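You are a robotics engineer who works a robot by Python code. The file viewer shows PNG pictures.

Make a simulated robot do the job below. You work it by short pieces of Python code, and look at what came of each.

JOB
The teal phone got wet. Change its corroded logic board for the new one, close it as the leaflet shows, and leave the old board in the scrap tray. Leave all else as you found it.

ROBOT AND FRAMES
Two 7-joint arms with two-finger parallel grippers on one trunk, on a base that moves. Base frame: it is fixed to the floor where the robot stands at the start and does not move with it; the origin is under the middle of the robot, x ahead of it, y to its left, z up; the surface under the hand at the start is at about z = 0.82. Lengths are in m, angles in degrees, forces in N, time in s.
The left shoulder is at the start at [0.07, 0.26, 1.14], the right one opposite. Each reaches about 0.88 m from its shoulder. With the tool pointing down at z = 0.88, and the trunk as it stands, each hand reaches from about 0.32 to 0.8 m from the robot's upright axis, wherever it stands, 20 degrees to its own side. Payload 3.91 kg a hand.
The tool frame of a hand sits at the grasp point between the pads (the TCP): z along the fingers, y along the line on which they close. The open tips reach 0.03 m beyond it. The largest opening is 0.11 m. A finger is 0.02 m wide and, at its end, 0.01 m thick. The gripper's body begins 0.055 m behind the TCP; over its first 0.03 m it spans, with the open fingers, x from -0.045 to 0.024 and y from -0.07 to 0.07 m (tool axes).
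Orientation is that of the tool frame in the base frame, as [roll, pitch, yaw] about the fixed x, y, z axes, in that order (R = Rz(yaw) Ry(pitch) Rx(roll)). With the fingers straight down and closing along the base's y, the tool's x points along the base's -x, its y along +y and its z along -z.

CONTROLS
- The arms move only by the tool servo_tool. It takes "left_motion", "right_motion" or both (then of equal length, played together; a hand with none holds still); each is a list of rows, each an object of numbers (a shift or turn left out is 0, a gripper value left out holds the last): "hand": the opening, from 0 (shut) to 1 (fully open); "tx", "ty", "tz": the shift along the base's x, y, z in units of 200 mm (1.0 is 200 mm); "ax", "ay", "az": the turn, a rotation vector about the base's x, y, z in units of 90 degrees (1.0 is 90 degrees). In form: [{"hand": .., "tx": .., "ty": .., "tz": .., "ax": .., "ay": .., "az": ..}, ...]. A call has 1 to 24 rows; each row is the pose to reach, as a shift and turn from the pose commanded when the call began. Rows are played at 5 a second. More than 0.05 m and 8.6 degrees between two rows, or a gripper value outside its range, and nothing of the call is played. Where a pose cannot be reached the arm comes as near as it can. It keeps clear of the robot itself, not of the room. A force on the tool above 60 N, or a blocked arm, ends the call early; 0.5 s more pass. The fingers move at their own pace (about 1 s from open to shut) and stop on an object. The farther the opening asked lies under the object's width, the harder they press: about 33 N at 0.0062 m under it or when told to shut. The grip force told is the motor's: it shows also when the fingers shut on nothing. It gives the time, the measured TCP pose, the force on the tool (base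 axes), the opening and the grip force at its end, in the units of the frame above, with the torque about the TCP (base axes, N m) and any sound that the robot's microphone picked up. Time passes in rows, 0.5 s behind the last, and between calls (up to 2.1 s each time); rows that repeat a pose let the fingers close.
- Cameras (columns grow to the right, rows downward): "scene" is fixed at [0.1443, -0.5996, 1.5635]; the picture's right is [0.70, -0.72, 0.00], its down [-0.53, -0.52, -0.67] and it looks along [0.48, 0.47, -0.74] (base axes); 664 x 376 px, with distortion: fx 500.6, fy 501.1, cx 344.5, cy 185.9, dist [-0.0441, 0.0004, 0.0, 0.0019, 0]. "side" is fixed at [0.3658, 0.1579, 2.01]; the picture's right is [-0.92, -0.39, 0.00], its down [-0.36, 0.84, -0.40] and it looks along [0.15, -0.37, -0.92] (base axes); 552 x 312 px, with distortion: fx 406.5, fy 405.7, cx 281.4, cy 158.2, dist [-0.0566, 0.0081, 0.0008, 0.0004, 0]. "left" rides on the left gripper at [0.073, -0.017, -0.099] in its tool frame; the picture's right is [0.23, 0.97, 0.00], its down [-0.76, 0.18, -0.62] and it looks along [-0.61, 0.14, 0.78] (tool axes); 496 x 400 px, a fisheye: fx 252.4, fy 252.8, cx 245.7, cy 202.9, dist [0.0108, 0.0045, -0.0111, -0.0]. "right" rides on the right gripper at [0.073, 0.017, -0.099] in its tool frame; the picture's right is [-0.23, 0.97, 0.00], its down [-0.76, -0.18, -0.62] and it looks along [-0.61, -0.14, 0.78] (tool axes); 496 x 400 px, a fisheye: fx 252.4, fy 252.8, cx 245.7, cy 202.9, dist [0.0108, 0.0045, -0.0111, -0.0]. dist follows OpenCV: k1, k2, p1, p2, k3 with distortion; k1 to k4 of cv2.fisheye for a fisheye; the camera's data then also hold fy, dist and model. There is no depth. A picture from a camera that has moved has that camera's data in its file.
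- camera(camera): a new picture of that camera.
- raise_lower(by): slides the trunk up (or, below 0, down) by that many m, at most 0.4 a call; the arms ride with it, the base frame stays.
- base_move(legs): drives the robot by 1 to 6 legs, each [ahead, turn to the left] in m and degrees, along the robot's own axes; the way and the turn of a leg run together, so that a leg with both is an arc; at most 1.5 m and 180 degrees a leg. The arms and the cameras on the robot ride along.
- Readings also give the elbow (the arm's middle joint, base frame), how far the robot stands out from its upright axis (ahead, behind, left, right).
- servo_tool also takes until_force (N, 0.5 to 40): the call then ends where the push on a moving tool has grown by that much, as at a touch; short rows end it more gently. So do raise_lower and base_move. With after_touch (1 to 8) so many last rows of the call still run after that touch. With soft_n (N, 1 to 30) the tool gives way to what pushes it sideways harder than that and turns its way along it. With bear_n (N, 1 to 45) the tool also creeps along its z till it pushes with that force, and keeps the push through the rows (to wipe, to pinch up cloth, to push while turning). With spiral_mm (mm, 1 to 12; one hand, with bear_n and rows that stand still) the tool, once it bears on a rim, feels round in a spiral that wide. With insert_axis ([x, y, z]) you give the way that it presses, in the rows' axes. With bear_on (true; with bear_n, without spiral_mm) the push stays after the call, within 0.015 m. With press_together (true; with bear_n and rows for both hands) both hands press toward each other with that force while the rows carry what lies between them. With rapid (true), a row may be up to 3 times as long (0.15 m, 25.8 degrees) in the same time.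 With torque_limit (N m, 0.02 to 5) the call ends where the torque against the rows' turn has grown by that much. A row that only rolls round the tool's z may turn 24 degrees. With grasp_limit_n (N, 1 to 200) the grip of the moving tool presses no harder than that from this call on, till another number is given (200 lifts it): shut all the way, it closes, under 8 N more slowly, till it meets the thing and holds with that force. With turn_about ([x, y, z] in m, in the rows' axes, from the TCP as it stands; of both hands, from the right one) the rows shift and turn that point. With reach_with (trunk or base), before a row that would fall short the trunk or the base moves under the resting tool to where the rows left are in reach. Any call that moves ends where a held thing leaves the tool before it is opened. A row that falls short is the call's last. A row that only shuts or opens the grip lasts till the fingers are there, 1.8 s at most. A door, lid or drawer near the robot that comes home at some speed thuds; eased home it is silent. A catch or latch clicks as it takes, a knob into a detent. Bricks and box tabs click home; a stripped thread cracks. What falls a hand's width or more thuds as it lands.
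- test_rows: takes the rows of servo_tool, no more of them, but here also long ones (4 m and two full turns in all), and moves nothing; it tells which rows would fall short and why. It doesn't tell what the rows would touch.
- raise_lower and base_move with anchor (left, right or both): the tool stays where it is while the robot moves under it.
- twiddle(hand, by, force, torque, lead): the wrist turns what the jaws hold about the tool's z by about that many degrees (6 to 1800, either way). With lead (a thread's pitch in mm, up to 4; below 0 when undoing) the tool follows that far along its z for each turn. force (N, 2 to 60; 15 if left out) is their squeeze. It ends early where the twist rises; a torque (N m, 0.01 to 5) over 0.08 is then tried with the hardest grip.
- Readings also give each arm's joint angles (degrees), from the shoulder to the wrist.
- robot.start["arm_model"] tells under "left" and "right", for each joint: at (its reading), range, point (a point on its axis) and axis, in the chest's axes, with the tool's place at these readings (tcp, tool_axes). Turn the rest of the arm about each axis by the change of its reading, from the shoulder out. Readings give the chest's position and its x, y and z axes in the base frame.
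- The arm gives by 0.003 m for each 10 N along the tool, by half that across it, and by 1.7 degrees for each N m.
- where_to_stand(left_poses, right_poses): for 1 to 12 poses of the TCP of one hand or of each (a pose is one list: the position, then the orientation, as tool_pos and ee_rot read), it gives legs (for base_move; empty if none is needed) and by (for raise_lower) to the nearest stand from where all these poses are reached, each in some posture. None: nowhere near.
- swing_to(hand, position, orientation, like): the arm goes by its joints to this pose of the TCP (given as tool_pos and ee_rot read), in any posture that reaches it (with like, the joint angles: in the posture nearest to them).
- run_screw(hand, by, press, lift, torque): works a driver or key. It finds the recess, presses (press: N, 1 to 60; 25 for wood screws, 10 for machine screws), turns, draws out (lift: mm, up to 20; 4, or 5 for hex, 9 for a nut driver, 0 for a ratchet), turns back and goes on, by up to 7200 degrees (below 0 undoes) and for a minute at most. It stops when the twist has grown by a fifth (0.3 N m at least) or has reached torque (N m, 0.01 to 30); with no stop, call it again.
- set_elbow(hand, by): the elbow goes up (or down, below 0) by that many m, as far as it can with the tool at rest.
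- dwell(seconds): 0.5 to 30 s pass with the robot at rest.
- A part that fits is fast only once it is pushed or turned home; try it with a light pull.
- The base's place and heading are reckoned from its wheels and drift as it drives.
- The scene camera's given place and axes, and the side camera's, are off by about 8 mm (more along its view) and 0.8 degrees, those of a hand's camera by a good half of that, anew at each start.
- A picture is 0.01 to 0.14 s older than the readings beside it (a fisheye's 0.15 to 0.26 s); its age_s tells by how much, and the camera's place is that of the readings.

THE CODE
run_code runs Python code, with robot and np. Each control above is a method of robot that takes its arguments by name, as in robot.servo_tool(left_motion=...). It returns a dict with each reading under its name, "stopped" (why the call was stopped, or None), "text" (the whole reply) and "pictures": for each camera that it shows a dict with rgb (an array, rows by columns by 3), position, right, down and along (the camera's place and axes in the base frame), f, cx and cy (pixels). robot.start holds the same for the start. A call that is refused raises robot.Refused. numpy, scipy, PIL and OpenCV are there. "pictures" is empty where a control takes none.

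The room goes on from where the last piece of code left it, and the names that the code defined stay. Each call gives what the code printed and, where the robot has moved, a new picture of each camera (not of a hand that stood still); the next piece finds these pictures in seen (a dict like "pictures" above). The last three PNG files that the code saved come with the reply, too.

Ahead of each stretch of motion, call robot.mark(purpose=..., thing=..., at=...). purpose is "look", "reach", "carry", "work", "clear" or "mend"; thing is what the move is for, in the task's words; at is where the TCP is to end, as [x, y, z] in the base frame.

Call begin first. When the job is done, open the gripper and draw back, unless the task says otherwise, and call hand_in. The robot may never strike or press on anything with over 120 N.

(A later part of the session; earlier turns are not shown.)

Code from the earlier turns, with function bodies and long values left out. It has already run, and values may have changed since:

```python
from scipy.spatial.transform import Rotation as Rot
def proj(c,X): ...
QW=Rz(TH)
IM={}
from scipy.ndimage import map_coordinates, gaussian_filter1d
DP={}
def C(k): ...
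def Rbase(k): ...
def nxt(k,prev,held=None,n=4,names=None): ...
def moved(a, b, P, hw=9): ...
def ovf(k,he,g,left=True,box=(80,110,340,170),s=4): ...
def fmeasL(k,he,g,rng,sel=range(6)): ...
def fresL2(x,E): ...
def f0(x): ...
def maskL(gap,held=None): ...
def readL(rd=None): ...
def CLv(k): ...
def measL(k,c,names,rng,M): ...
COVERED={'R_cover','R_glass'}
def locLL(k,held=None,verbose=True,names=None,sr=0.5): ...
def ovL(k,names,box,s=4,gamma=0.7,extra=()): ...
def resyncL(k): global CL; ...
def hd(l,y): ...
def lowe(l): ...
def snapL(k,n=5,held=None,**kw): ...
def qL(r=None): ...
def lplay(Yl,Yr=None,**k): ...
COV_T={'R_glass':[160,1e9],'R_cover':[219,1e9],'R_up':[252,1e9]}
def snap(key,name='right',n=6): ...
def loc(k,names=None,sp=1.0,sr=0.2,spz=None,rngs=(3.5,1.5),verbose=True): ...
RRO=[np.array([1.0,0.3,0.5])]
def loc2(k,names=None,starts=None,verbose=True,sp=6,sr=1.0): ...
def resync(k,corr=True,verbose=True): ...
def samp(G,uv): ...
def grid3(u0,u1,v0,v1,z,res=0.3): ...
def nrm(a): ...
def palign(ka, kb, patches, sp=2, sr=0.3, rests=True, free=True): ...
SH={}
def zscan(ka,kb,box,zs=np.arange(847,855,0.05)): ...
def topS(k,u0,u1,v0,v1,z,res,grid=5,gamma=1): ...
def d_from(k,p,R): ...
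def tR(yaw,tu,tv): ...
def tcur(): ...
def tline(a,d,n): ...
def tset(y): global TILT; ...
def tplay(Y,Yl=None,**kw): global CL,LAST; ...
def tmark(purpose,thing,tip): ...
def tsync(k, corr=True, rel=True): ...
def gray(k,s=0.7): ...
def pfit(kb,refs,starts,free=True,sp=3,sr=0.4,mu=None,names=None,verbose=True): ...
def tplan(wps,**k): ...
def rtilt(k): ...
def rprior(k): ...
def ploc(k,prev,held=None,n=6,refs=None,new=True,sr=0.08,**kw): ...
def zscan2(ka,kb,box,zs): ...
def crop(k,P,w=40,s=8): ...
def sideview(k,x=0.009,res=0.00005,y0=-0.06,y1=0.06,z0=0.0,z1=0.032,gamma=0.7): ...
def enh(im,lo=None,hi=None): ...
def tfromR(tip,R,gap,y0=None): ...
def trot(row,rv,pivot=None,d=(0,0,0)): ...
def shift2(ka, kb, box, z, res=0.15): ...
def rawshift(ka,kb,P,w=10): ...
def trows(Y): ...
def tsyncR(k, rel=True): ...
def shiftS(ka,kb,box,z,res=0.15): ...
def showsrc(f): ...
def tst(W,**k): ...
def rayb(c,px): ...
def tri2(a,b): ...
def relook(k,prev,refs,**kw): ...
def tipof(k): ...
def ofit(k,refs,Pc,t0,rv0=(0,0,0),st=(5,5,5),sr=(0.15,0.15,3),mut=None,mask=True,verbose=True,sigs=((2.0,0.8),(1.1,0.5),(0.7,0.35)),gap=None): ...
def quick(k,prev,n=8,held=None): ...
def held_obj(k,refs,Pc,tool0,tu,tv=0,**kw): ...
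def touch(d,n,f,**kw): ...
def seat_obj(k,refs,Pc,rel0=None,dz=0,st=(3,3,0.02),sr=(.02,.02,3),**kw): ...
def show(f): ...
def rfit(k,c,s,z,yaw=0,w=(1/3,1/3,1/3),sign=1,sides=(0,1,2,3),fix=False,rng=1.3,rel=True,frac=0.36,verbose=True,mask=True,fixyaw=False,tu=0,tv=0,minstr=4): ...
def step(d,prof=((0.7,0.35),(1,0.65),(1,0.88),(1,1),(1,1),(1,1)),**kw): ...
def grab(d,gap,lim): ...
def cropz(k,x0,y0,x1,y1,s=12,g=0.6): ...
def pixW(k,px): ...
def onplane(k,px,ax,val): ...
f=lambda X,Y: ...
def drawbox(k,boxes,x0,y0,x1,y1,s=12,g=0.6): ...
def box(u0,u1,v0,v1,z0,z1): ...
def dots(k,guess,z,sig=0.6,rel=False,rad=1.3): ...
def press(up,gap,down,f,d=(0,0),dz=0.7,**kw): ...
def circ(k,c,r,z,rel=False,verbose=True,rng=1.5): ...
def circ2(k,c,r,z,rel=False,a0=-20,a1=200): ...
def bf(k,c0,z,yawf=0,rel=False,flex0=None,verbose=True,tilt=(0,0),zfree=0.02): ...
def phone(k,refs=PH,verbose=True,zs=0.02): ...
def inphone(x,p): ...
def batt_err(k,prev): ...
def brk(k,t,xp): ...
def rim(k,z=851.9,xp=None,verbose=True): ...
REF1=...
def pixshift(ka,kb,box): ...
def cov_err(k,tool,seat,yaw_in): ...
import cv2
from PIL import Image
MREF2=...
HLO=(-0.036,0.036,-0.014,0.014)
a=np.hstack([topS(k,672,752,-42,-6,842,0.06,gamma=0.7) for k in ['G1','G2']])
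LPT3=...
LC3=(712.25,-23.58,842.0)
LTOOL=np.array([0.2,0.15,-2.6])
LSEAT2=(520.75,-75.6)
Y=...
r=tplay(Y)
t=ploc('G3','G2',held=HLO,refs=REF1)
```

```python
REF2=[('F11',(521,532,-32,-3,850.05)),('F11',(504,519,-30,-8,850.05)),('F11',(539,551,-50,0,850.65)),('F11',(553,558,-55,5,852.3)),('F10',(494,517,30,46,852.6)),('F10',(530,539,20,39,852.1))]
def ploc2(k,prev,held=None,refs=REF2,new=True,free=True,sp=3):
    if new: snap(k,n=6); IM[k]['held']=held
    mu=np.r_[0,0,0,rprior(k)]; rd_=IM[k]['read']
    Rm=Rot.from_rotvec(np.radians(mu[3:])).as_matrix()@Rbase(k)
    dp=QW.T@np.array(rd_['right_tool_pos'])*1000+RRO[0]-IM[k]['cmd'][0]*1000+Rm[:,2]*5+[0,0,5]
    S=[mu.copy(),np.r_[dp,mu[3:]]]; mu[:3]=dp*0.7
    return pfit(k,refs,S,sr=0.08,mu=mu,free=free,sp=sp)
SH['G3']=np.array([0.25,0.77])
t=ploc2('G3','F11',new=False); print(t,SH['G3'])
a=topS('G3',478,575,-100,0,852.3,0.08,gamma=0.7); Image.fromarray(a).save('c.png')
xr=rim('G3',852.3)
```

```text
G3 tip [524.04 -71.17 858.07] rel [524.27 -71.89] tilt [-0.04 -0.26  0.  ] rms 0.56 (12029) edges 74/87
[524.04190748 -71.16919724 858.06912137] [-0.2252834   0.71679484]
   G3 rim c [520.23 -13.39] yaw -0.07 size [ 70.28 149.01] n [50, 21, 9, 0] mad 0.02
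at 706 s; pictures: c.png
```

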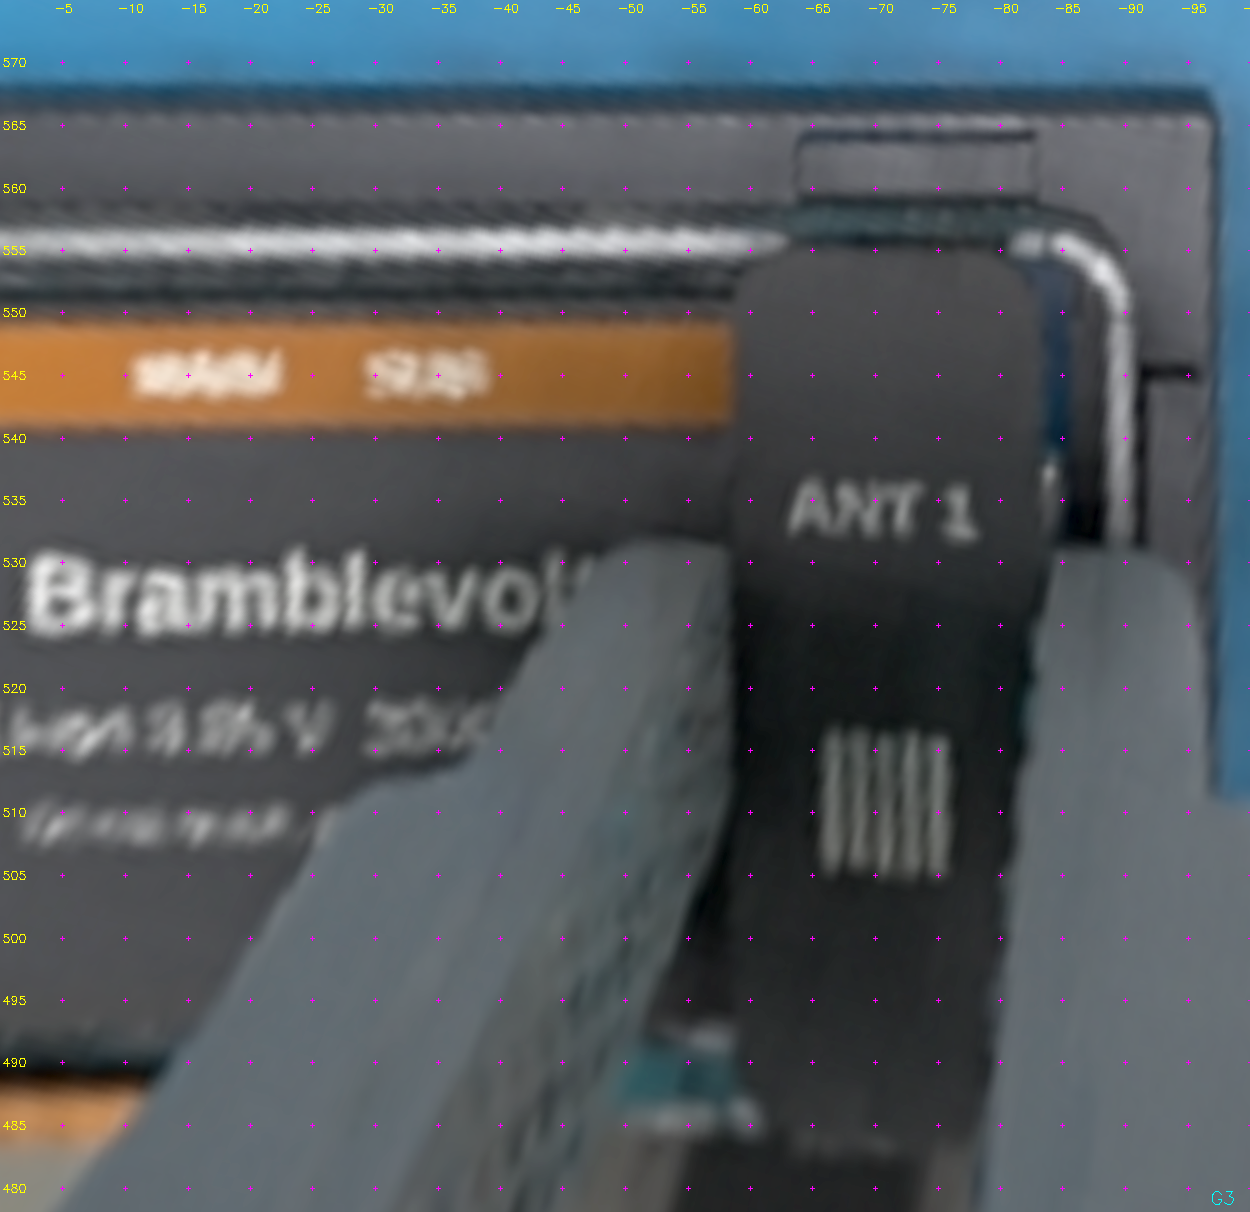

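```python
def rimline(k,ax,val,qs,z=852.3,rng=2.2):
    cam=C(k); G=IM[k]['rgb'].astype(float).mean(2); o=[]
    for q in qs:
        d=np.arange(-rng,rng,0.05); P=np.zeros((len(d),3)); P[:,ax]=val+d; P[:,1-ax]=q; P[:,2]=z; prof=0
        for dq in (-0.6,0,0.6):
            Q=P.copy(); Q[:,1-ax]+=dq; uv=proj(cam,Q/1000); prof=prof+map_coordinates(G,[uv[:,1],uv[:,0]],order=3,prefilter=False)/3
        i=prof.argmax(); base=max(prof[:8].mean(),prof[-8:].mean())
        if i<10 or i>len(d)-10 or prof[i]-base<15: continue
        w=np.clip(prof-(prof[i]+base)/2,0,None); o.append((q,val+(d*w).sum()/w.sum()))
    return np.array(o)
def low_err(k,tool=None):
    tool=LTOOL if tool is None else tool
    sh=SH[k]; a=rimline(k,0,555.5+sh[0],np.arange(-56,-10,1.5)); b=rimline(k,1,-89.4+sh[1],np.arange(536,548,1.0))
    pa=np.polyfit(a[:,0],a[:,1],1); yawp=-np.degrees(pa[0]); ru=np.polyval(pa,-75); rv=np.median(b[:,1])
    tip,Rh=tipof(k); p=tip+Rh@tool; seat=np.array([ru-34.85,rv+13.5])
    print('  ',k,'rim u %.2f v %.2f (n %d %d) yaw %.2f'%(ru,rv,len(a),len(b),yawp),'cover',p.round(2),'err',(p[:2]-seat).round(2),'by text',(p[:2]-sh-LSEAT2).round(2),'yaw err %.2f'%(tcur()[3]-180+DP[k][5]-yawp))
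low_err('G3')
x=ofit('G3',LPT3[:2],LC3,list(tipof('G3')[0]+[0.2,0,2.7]),rv0=(-5,0,0),st=(3,3,0.1),sr=(5,.3,2))
x=ofit('G2',LPT3[:2],LC3,list(tipof('G2')[0]+[0.2,0,2.7]),rv0=(-3.5,0,0),st=(3,3,0.1),sr=(5,.3,2))
```

```text
G3 rim u 555.48 v -88.88 (n 31 12) yaw 0.13 cover [524.25 -71.25 860.67] err [3.62 4.13] by text [3.72 3.63] yaw err -0.23
   G3 obj [524.37 -71.22 860.77] rot [-4.16 -0.2   0.44] obj-tip [ 0.33 -0.05  2.7 ] tool [ 0.32  0.13 -2.7 ] rms 0.25 n 2490/2
   G2 obj [712.39 -24.13 842.83] rot [-3.91  0.04  0.2 ] obj-tip [ 0.25 -0.13  2.72] tool [ 0.25  0.12 -2.72] rms 0.19 n 2504/2
at 706 s; pictures: none, as the robot has not moved
```

```python
r=step([-2.3,-2.6,-4.0,0.1,0,0,0])
SH['G4']=SH['G3'].copy()
t=ploc2('G4','G3',held=HLO); low_err('G4')
```

```text
t707.4 cmd [522.2 -74.8 853.5 180.   22.   -1.5   0.4] read [521.6 -74.  854.1] F [-0.1 -0.  -0.1] T [ 0.04 -0.02 -0.02] gap 23.5 G 4.9 
   G4 tip [522.41 -74.55 854.21] rel [522.67 -75.23] tilt [-0.   -0.14 -0.11] rms 0.52 (12576) edges 67/80
   G4 rim u 555.42 v -88.97 (n 31 12) yaw 0.09 cover [522.62 -74.63 856.82] err [2.05 0.83] by text [2.13 0.29] yaw err -0.20
at 707 s; pictures: scene, right, side
```

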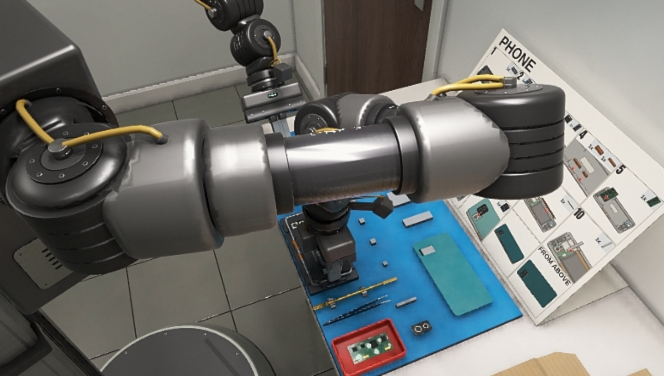

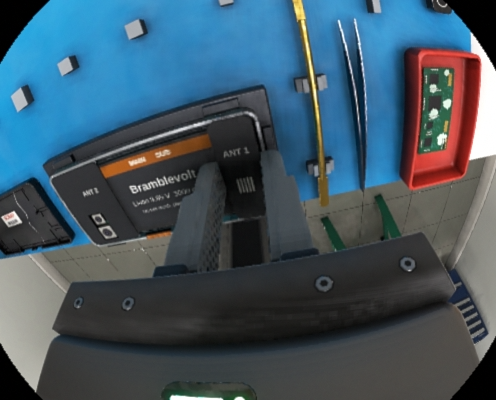

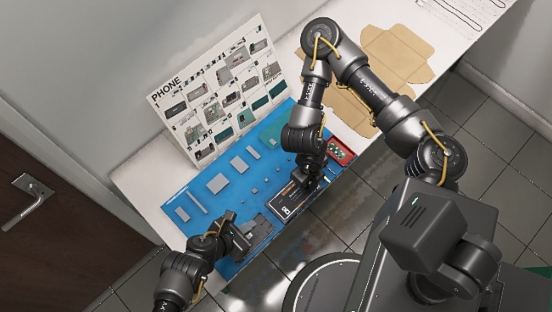

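```python
r=step([-1.9,-0.55,-1.8,0.15,0,0,0])
SH['G5']=SH['G4'].copy()
t=ploc2('G5','G4',held=HLO); low_err('G5')
a=topS('G5',478,565,-100,-50,854.9,0.08,gamma=0.7); b=topS('G5',478,565,-100,-50,852.3,0.08,gamma=0.7); Image.fromarray(np.hstack([a,b])).save('c.png')
```

```text
t708.7 cmd [520.3 -75.4 851.7 180.2  22.   -1.5   0.4] read [519.4 -73.9 851.3] F [-0.4 -0.3  0.7] T [-0.    0.03  0.04] gap 23.5 G 4.8 
   G5 tip [520.13 -74.91 851.92] rel [520.37 -75.71] tilt [-0.   -0.09 -0.26] rms 0.52 (12798) edges 63/74
   G5 rim u 555.41 v -88.89 (n 31 12) yaw 0.04 cover [520.35 -74.99 854.52] err [-0.22  0.39] by text [-0.17 -0.19] yaw err -0.15
at 709 s; pictures: scene, side, c.png
```

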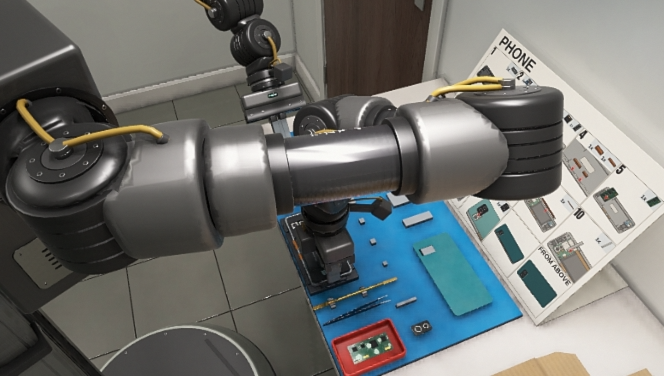

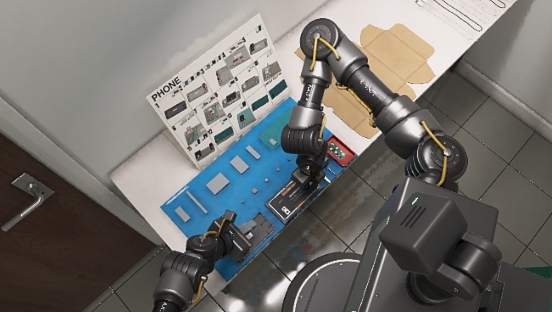

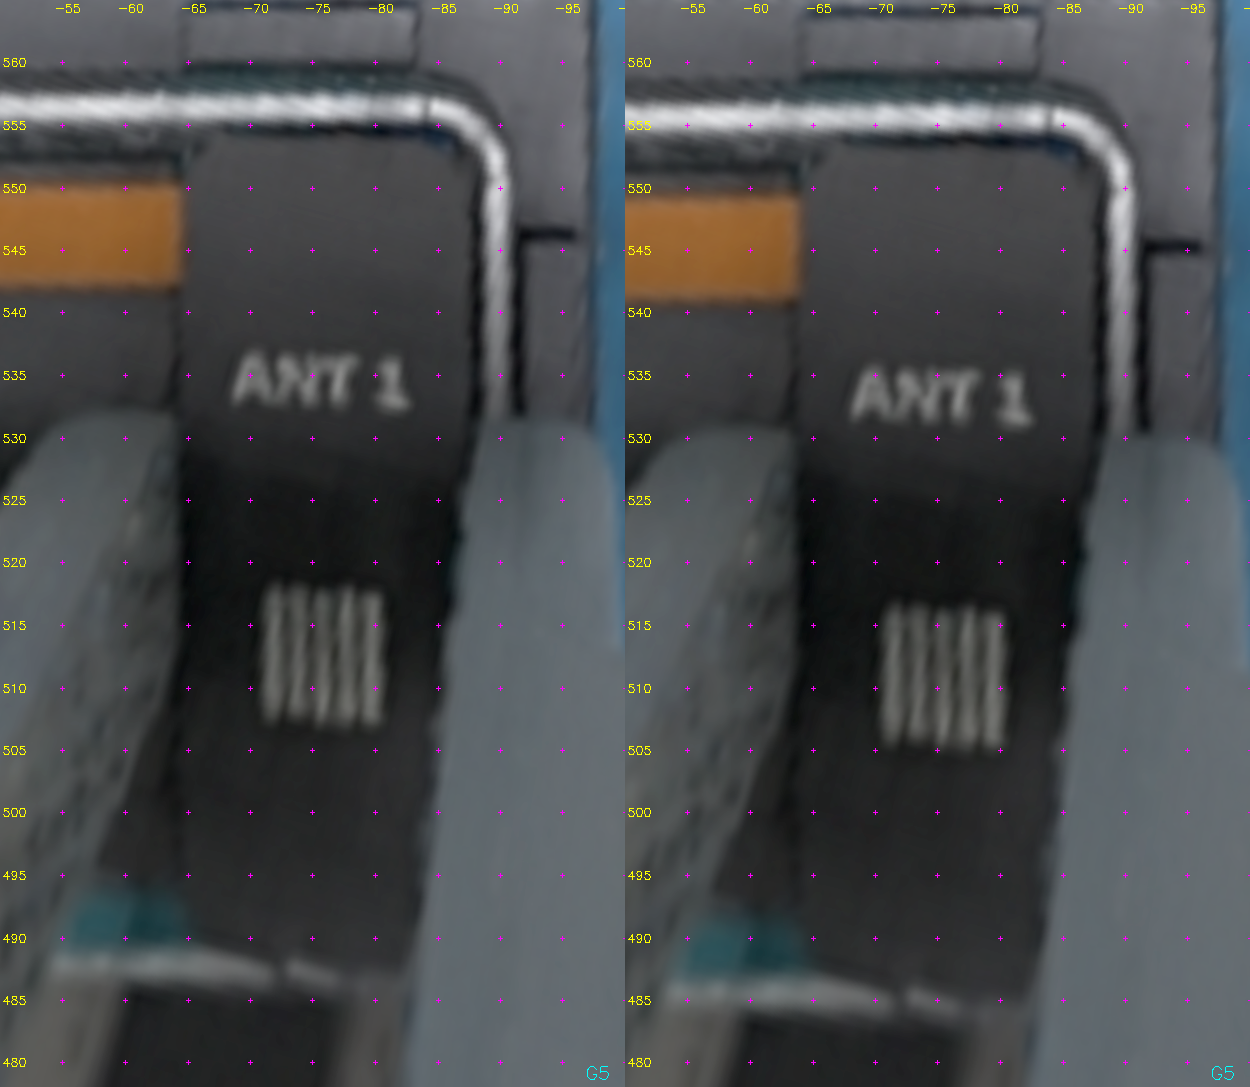

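```python
tmark('clear','lower cover',[520.6,-75,856])
c=tcur()
Y=np.array([c+[0,0,0,0,6,0,0]]*3+[c+[0.1,0,1.2,0,6,0.4,0],c+[0.2,0.1,3,0,6,1.0,-0.1],c+[0.3,0.2,4.2,0,6,1.5,-0.2],c+[0.3,0.2,4.2,0,6,1.5,-0.2]])
r=tplay(Y,grasp_limit_n=200)
SH['G6']=SH['G5'].copy()
t=ploc2('G6','G5',held=HLO); low_err('G6')
x=ofit('G6',LPT3[:2],LC3,[520.5,-75,852.1],st=(3,3,0.1),sr=(2,.3,2))
x=ofit('G6',LPT3[:2],LC3,[520.5,-75,852.1],st=(3,3,2),sr=(3,2,2))
b=topS('G6',478,565,-100,-50,852.3,0.08,gamma=0.7); Image.fromarray(b).save('c.png')
```

```text
t710.5 cmd [520.6 -75.1 855.9 180.2  28.    0.    0.2] read [519.4 -74.9 856.1] F [ 0.3  0.5 -0.2] T [0.02 0.03 0.02] gap 28.5 G 0.1 
   G6 tip [520.23 -75.37 854.88] rel [520.51 -75.67] tilt [-0.11 -0.51 -0.33] rms 0.48 (12499) edges 48/64
   G6 rim u 555.36 v -89.39 (n 31 12) yaw 0.05 cover [520.41 -75.52 857.48] err [-0.1   0.37] by text [-0.05 -0.22] yaw err -0.23
   G6 obj [520.63 -75.92 852.09] rot [ 0.49 -0.27  0.4 ] obj-tip [ 0.4  -0.55 -2.79] tool [0.39 0.55 2.8 ] rms 0.24 n 2588/2
   G6 obj [520.85 -75.97 852.44] rot [ 0.52 -1.24  0.26] obj-tip [ 0.62 -0.6  -2.44] tool [0.61 0.59 2.44] rms 0.23 n 2588/2
at 711 s; pictures: scene, right, side, c.png
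```

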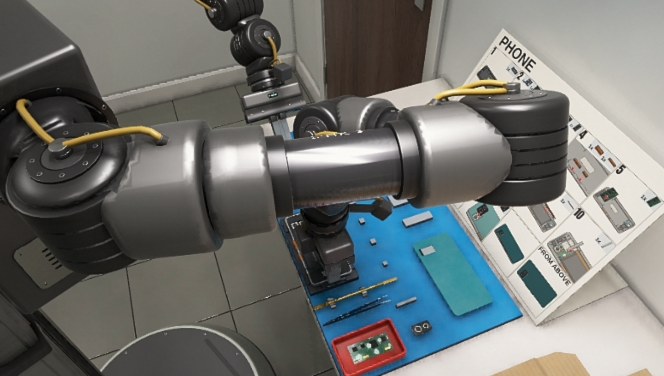

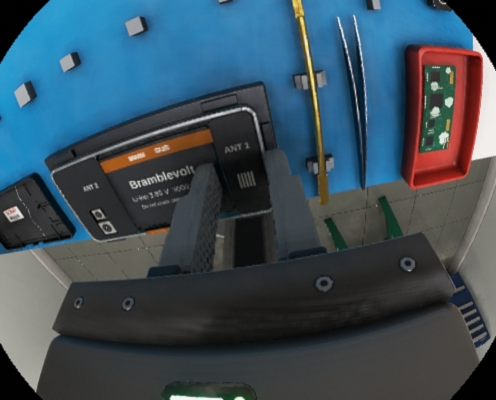

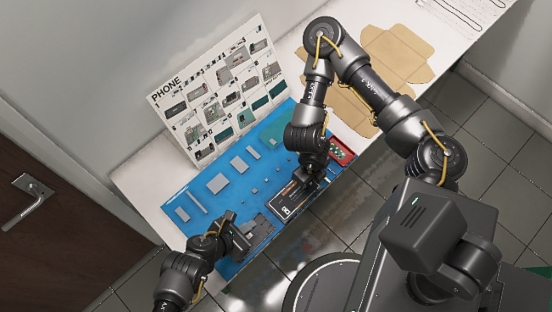

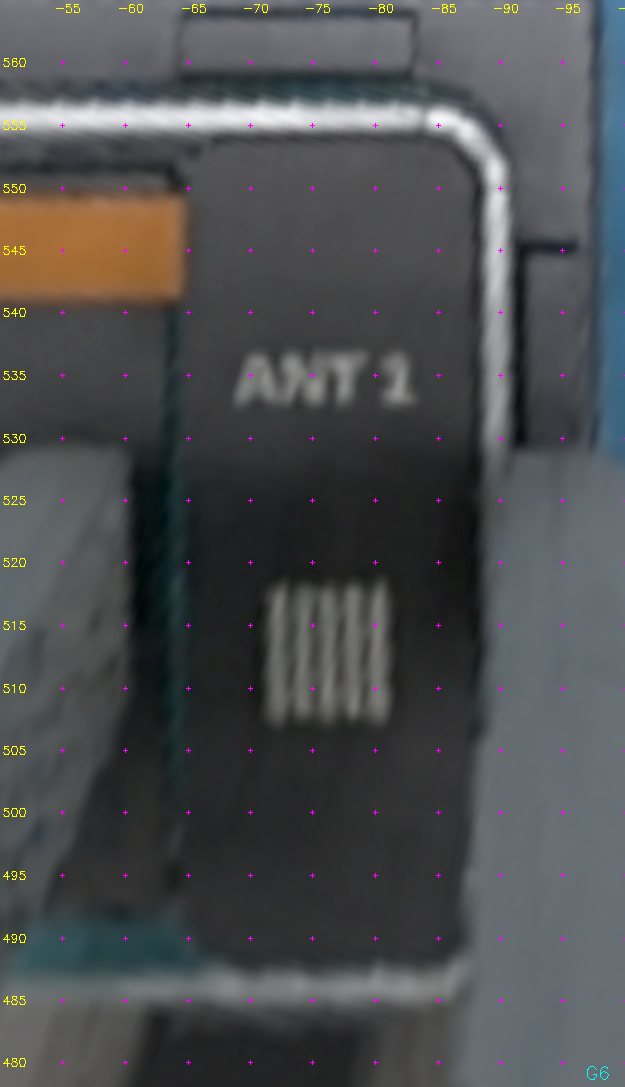

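```python
tmark('work','lower cover',[520.6,-75.3,852])
c=tcur()
Y=np.array([[520.7,-75.1,856,180.2,0,0,0.3]]*2+[[520.8,-75.1,855.6,180.2,0,0,0.3],[520.8,-75.1,855.2,180.2,0,0,0.3]])
r=tplay(Y)
r=touch([0,0,-0.7],9,6)
```

```text
t711.4 cmd [520.8 -75.1 855.2 180.2   0.    0.    0.3] read [519.8 -74.9 855.6] F [-0.4  0.   0.2] T [-0.01  0.01 -0.01] gap 0.0 G 22.3 
t713.9 cmd [520.8 -75.1 848.9 180.2   0.    0.    0.3] read [520.6 -75.2 852.4] F [-0.4  0.   0.8] T [0.01 0.01 0.01] gap 0.0 G 22.0 HEARD snap
   > stopped in row 9 (right hand): the force on the tool changed by as much as was asked; the commanded pose now lies on the row's line, as far along as the tool got
STOPPED
   cmd now [520.8  -75.1  849.39 180.2    0.     0.     0.3 ]
at 714 s; pictures: scene, right, side
```

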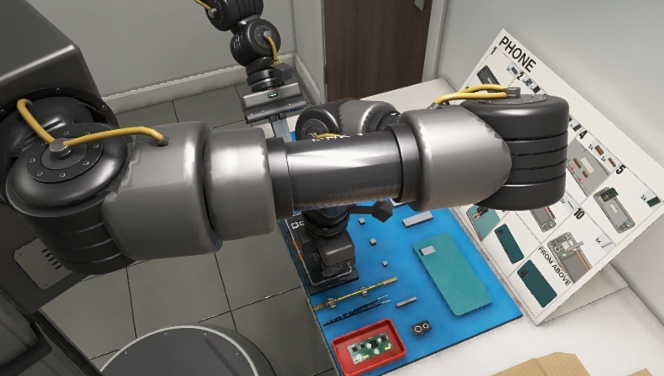

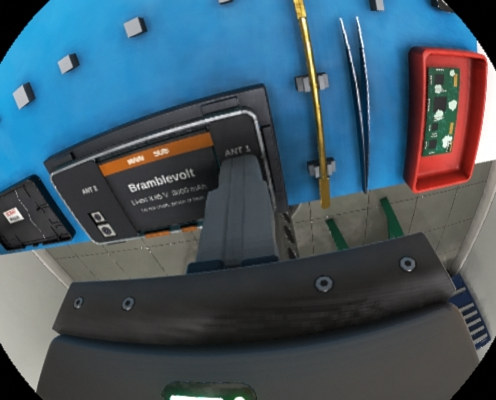

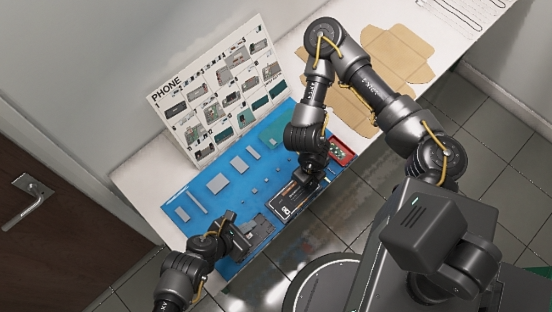

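```python
tset(np.array([521,-75.2,852.3,180.2,0,0,0.3]))
SH['G7']=SH['G6'].copy()
t=ploc2('G7','G6'); low_err('G7'); tsync('G7',corr=False,rel=False)
ks=list(IM.keys()); print(len(ks))
for k in ks[:150]:
    try:
        rd=IM[k]['read']; print(k,'t%.0f'%rd['time_s'],(IM[k]['cmd'][0]*1000).round(0),'g%.1f'%(rd['right_finger_gap']*1000), np.round(rd['right_ee_rot'],0) if 'right_ee_rot' in rd else '', end=' | ')
    except Exception as e: print(k,'-',end=' | ')
import os; print(sorted(os.listdir('.')))
```

```text
80.] g11.9 [-180.   -0.  -22.] | l0 t3 [ 468.  193. 1104.] g110.0 [ 180.    0. -180.] | r1 t319 [529.  23. 873.] g12.0 [-180.   -0.  -23.] | l1 t6 [ 356.  366. 1080.] g70.0 [-180.   -0. -112.] | sc1 - | r2 t320 [528.  23. 875.] g5.7 [-180.   -0.  -23.] | r3 t322 [528.  23. 875.] g3.4 [-180.   -0.  -23.] | glass_A t36 [504.  39. 877.] g30.3 [-180.   -0. -113.] | glass_up t14 [503.  39. 895.] g20.1 [-180.   -0. -113.] | g2 t14 [503.  39. 880.] g0.0 [-180.   -0. -113.] | tmp - | g3 t20 [503.  39. 876.] g34.8 [-180.   -0. -113.] | g4 t23 [503.  39. 880.] g29.8 [-180.   -0. -113.] | g5 t27 [503.  39. 877.] g29.8 [-180.   -0. -113.] | l2 t27 [507. 104. 891.] g29.8 [-180.   -0. -113.] | g6 t31 [503.  39. 877.] g29.8 [-180.   -0. -113.] | l3 t31 [ 356.  366. 1080.] g29.8 [-180.   -0. -113.] | g7 t33 [503.  39. 880.] g0.0 [-180.   -0. -113.] | l4 t33 [ 356.  366. 1080.] g0.0 [-180.   -0. -113.] | g8 t35 [504.  39. 876.] g35.7 [-180.   -0. -113.] | g9 t37 [504.  39. 885.] g9.8 [-180.   -0. -113.] | e0 t40 [504.  39. 877.] g29.6 [-180.   -0. -113.] | e1 t41 [504.  39. 878.] g29.6 [-180.   -0. -113.] | e2 t42 [504.  39. 880.] g29.6 [-180.   -0. -113.] | e3 t42 [504.  39. 880.] g29.6 [-180.   -0. -113.] | e4 t43 [504.  39. 880.] g29.6 [-180.   -0. -113.] | e5 t44 [504.  39.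 880.] g29.6 [-180.   -0. -113.] | l5 t45 [512.  88. 874.] g0.0 [-180.   -0. -113.] | g10 t45 [503.  38. 880.] g0.0 [-180.   -0. -113.] | b0 t48 [520. -14. 884.] g79.9 [-180.    0. -113.] | l6 t48 [ 356.  366. 1080.] g79.9 [-180.    0. -113.] | b1 t52 [520. -14. 877.] g76.2 [-180.    0. -113.] | b2 t53 [520. -14. 878.] g76.2 [-180.    0. -113.] | back_A t55 [520. -14. 878.] g0.0 [-180.   -0. -113.] | b3 t58 [521. -46. 876.] g80.4 [-180.   -0. -113.] | b4 t60 [521. -48. 875.] g71.6 [-180.    0. -113.] | b5 t60 [521. -48. 876.] g71.6 [-180.    0. -113.] | b6 t61 [521. -48. 878.] g71.6 [-180.   -0. -113.] | b7 t62 [521. -48. 879.] g71.6 [-180.    0. -113.] | b8 t63 [521. -48. 875.] g71.6 [-180.    0. -113.] | b9 t64 [521. -48. 873.] g71.6 [-180.    0. -113.] | b10 t65 [521. -48. 877.] g79.1 [-180.   -0. -113.] | b11 t68 [520. -48. 877.] g71.5 [ 180.   -0. -113.] | b20 t71 [521. -44. 876.] g59.8 [ 180.   -1. -113.] | b21 t76 [520. -48. 882.] g79.2 [ 180.    0. -113.] | l7 t76 [ 356.  366. 1080.] g79.2 [ 180.    0. -113.] | l8 t78 [ 356.  366. 1080.] g79.2 [ 180.    0. -113.] | b22 t80 [520. -48. 876.] g79.2 [ 180.   -0. -113.] | l9 t80 [ 356.  366. 1080.] g79.2 [ 180.   -0. -113.] | b23 t85 [521. -48. 876.] g71.5 [-180.   -0. -113.] | l10 t85 [ 356.  366. 1080.] g71.5 [-180.   -0. -113.] | b24 t87 [521. -49. 875.] g78.5 [-180.   -0. -113.] | b25 t90 [521. -49. 875.] g71.8 [-180.    0. -113.] | b26 t90 [521. -49. 876.] g71.8 [-180.   -0. -113.] | b27 t91 [521. -49. 878.] g71.8 [ 180.   -0. -113.] | b28 t92 [521. -49. 879.] g71.9 [ 180.   -0. -113.] | b29 t94 [521. -49. 879.] g62.8 [ 180.    0. -113.] | b30 t94 [521. -49. 879.] g62.8 [ 180.    0. -113.] | l11 t94 [ 356.  366. 1080.] g62.8 [ 180.    0. -113.] | b31 t104 [521. -49. 878.] g78.5 [ 180.    0. -113.] | l12 t104 [ 356.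  366. 1080.] g78.5 [ 180.    0. -113.] | b32 t106 [521. -49. 878.] g71.3 [-180.    0. -113.] | b33 t107 [521. -49. 876.] g71.3 [-180.    0. -113.] | b34 t108 [521. -49. 875.] g71.3 [ 180.    0. -113.] | b35 t108 [521. -49. 874.] g71.3 [ 180.    0. -113.] | b36 t109 [521. -49. 873.] g71.3 [ 180.    0. -113.] | b37 t110 [521. -49. 872.] g71.3 [ 180.    0. -113.] | b38 t112 [521. -49. 866.] g70.9 [ 180.    0. -113.] | b39 t113 [521. -49. 878.] g48.1 [ 180.    0. -113.] | c0 t115 [520. -48. 879.] g0.0 [ 180.    0. -113.] | c1 t118 [520. -49. 880.] g77.8 [-180.   -0. -113.] | c2 t119 [520. -49. 877.] g77.8 [ 180.   -0. -113.] | c3 t120 [520. -49. 877.] g71.7 [-180.   -0. -113.] | c4 t122 [520. -49. 873.] g71.7 [-179.   -0. -113.] | c5 t123 [520. -49. 877.] g71.6 [-180.   -0. -113.] | c6 t123 [520. -49. 878.] g71.6 [-180.   -0. -113.] | c7 t124 [520. -49. 878.] g60.2 [-180.   -0. -113.] | c8 t128 [521. -50. 878.] g2.3 [ 180.    0. -113.] | h0 t135 [504.  38. 882.] g37.7 [ 180.   -0. -113.] | h0b t135 [504.  38. 882.] g37.7 [ 180.   -0. -113.] | h1 t136 [504.  39. 877.] g34.7 [-180.   -0. -113.] | h2 t137 [504.  39. 877.] g30.4 [-180.   -0. -113.] | h3 t138 [504.  39. 878.] g30.4 [-180.   -0. -113.] | h4 t139 [504.  37. 878.] g30.4 [-180.   -0. -113.] | h5 t139 [504.  36. 878.] g30.4 [-180.   -0. -113.] | h6 t141 [509.  36. 878.] g35.9 [ 180.   -0. -113.] | h7 t142 [509.  38. 878.] g35.9 [ 180.   -0. -113.] | h8 t143 [509.  39. 878.] g35.9 [ 180.   -0. -113.] | h9 t146 [503.  36. 876.] g7.4 [-180.   -0. -113.] | h10 t147 [503.  34. 876.] g7.4 [-180.    0. -113.] | h11 t148 [503.  33. 876.] g7.4 [-180.    0. -113.] | h12 t149 [503.  32. 876.] g6.8 [-180.    0. -113.] | i0 t150 [504.  17. 878.] g0.2 [-180.    0. -113.] | i1 t152 [503.  20. 878.] g0.2 [ 180.   -0. -113.] | i2 t153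 [504.  24. 879.] g0.2 [-180.    0. -113.] | l20 t153 [ 356.  366. 1080.] g0.2 [-180.    0. -113.] | i3 t155 [504.  43. 883.] g37.3 [-180.   -0. -113.] | i4 t157 [504.  44. 878.] g30.6 [-180.   -0. -113.] | i5 t158 [508.  37. 892.] g30.6 [-180.   -0. -113.] | j0 t160 [ 616. -219.  877.] g30.6 [-180.   -0. -113.] | j1 t162 [ 616. -221.  867.] g30.6 [-180.   -0. -113.] | j2 t163 [ 616. -221.  868.] g37.6 [-180.   -0. -113.] | k0 t166 [570. -16. 882.] g0.0 [180.  -0. -23.] | k1 t168 [568. -16. 878.] g0.0 [-180.    0.  -23.] | k2 t169 [565. -16. 879.] g0.0 [180.   0. -23.] | k3 t170 [562. -16. 878.] g0.0 [180.   0. -23.] | k4 t172 [568. -16. 878.] g0.0 [180.   0. -23.] | k5 t173 [567. -15. 877.] g0.0 [180.  -0. -23.] | k6 t174 [567. -15. 877.] g0.0 [-180.   -0.  -23.] | k7 t175 [564. -15. 878.] g0.0 [-180.   -1.  -23.] | k8 t176 [565. -14. 877.] g0.0 [180.  -1. -23.] | k9 t176 [565. -14. 877.] g0.0 [180.  -1. -23.] | k10 t177 [566. -15. 878.] g0.0 [180.  -1. -23.] | k11 t178 [565. -14. 878.] g0.0 [180.  -1. -23.] | k12 t179 [565. -14. 878.] g0.0 [-180.   -1.  -23.] | k13 t180 [565. -15. 878.] g0.0 [-180.   -1.  -23.] | k14 t181 [565. -15. 878.] g0.0 [-180.   -0.  -23.] | k15 t183 [565. -15. 878.] g0.0 [-180.    0.  -23.] | k16 t184 [565. -15. 878.] g0.0 [-180.    0.  -23.] | k17 t184 [565. -15. 878.] g0.0 [-180.    0.  -23.] | k18 t186 [565. -15. 878.] g0.0 [180.   0. -15.] | k19 t186 [565. -15. 878.] g0.0 [180.   1. -15.] | k20 t187 [565. -15. 878.] g0.0 [180.   1. -15.] | m0 t193 [520. -16. 880.] g80.0 [-180.    1. -108.] | m1 t196 [520. -14. 877.] g79.9 [ 180.   -0. -108.] | m2 t198 [520. -14. 877.] g80.0 [ 180.   -0. -108.] | m3 t200 [520. -14. 877.] g73.1 [-180.   -0. -108.] | m4 t201 [520. -14. 878.] g61.2 [-180.   -0. -108.] | m5 t204 [520. -14. 878.] g0.3 [-180.   -0.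 -108.] | n0 t208 [568. -25. 879.] g0.3 [-180.    0.  -14.] | l21 t208 [ 356.  366. 1080.] g0.3 [-180.    0.  -14.] | n1 t212 [515. -17. 882.] g76.9 [-179.    0. -117.] | n2 t214 [514. -17. 876.] g76.9 [-180.    0. -118.] | n3 t214 [514. -18. 875.] g76.9 [-180.   -0. -118.] | n4 t216 [514. -18. 875.] g71.3 [-180.   -0. -118.] | n5 t217 [514. -18. 882.] g71.3 [-180.   -0. -118.] | n6 t220 [ 712. -149.  874.] g71.3 [-180.   -0. -113.] | n7 t221 [ 712. -149.  866.] g71.3 [-180.   -0. -113.] | l22 t221 [ 356.  366. 1080.] g71.3 [-180.   -0. -113.] | n8 t222 [ 712. -149.  866.] g79.3 [ 180.    0. -113.] | o0 t225 [520.  12. 885.] g84.3 [ 180.   -0. -113.] | o1 t227 [520.   0. 878.] g62.8 [-180.   -0. -113.] | o2 t232 [519.   1. 876.] g0.2 [ 180.   -0. -113.] | o3 t233 [519.   2. 875.] g0.2 [ 180.   -0. -113.] | o4 t234 [519.   5. 876.] g0.2 [ 180.   -0. -113.] | o5 t235 [519.   7. 876.] g0.2 [-180.   -0. -113.] | o6 t236 [519.   9. 876.] g0.2 [-180.   -1. -113.] | o7 t236 [519.  11. 876.] g0.2 [-180.   -1. -113.] | o8 t237 [519.  11. 877.] g0.2 [-180.   -1. -113.] | o9 t238 [519.  11. 878.] g0.2 [ 180.   -1. -113.] | ['.link', '.mark', '.new', '.shown', 'a.png', 'b.png', 'c.png', 'd.png', 'now.json', 'pics', 'printed.txt', 's1.png', 's2.png', 's3.png', 'v_left.png', 'v_right.png', 'v_scene.png']
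at 714 s; pictures: none, as the robot has not moved
```

```python
print(ks[:14]); print(tcur())
def up(k,f=2): return cv2.resize(IM[k]['rgb'].astype(np.uint8),None,fx=f,fy=f,interpolation=cv2.INTER_CUBIC)
snap('scG',name='scene',n=8)
s=IM['scG']['rgb'].astype(np.uint8)
Image.fromarray(cv2.resize(s[20:335,400:664],None,fx=5,fy=5,interpolation=cv2.INTER_CUBIC)).save('a.png')
Image.fromarray(np.vstack([np.hstack([up('n5'),up('n7')]),np.hstack([up('n8'),up('o0')])])).save('b.png')
Image.fromarray(np.vstack([np.hstack([up('b0'),up('j2')]),np.hstack([up('l0'),up('G7')])])).save('c.png')
```

```text
['r0', 'l0', 'r1', 'l1', 'sc1', 'r2', 'r3', 'glass_A', 'glass_up', 'g2', 'tmp', 'g3', 'g4', 'g5']
[521.11711114 -74.71098527 851.83120127 180.2          0.           0.           0.3       ]
at 714 s; pictures: a.png, b.png, c.png
```

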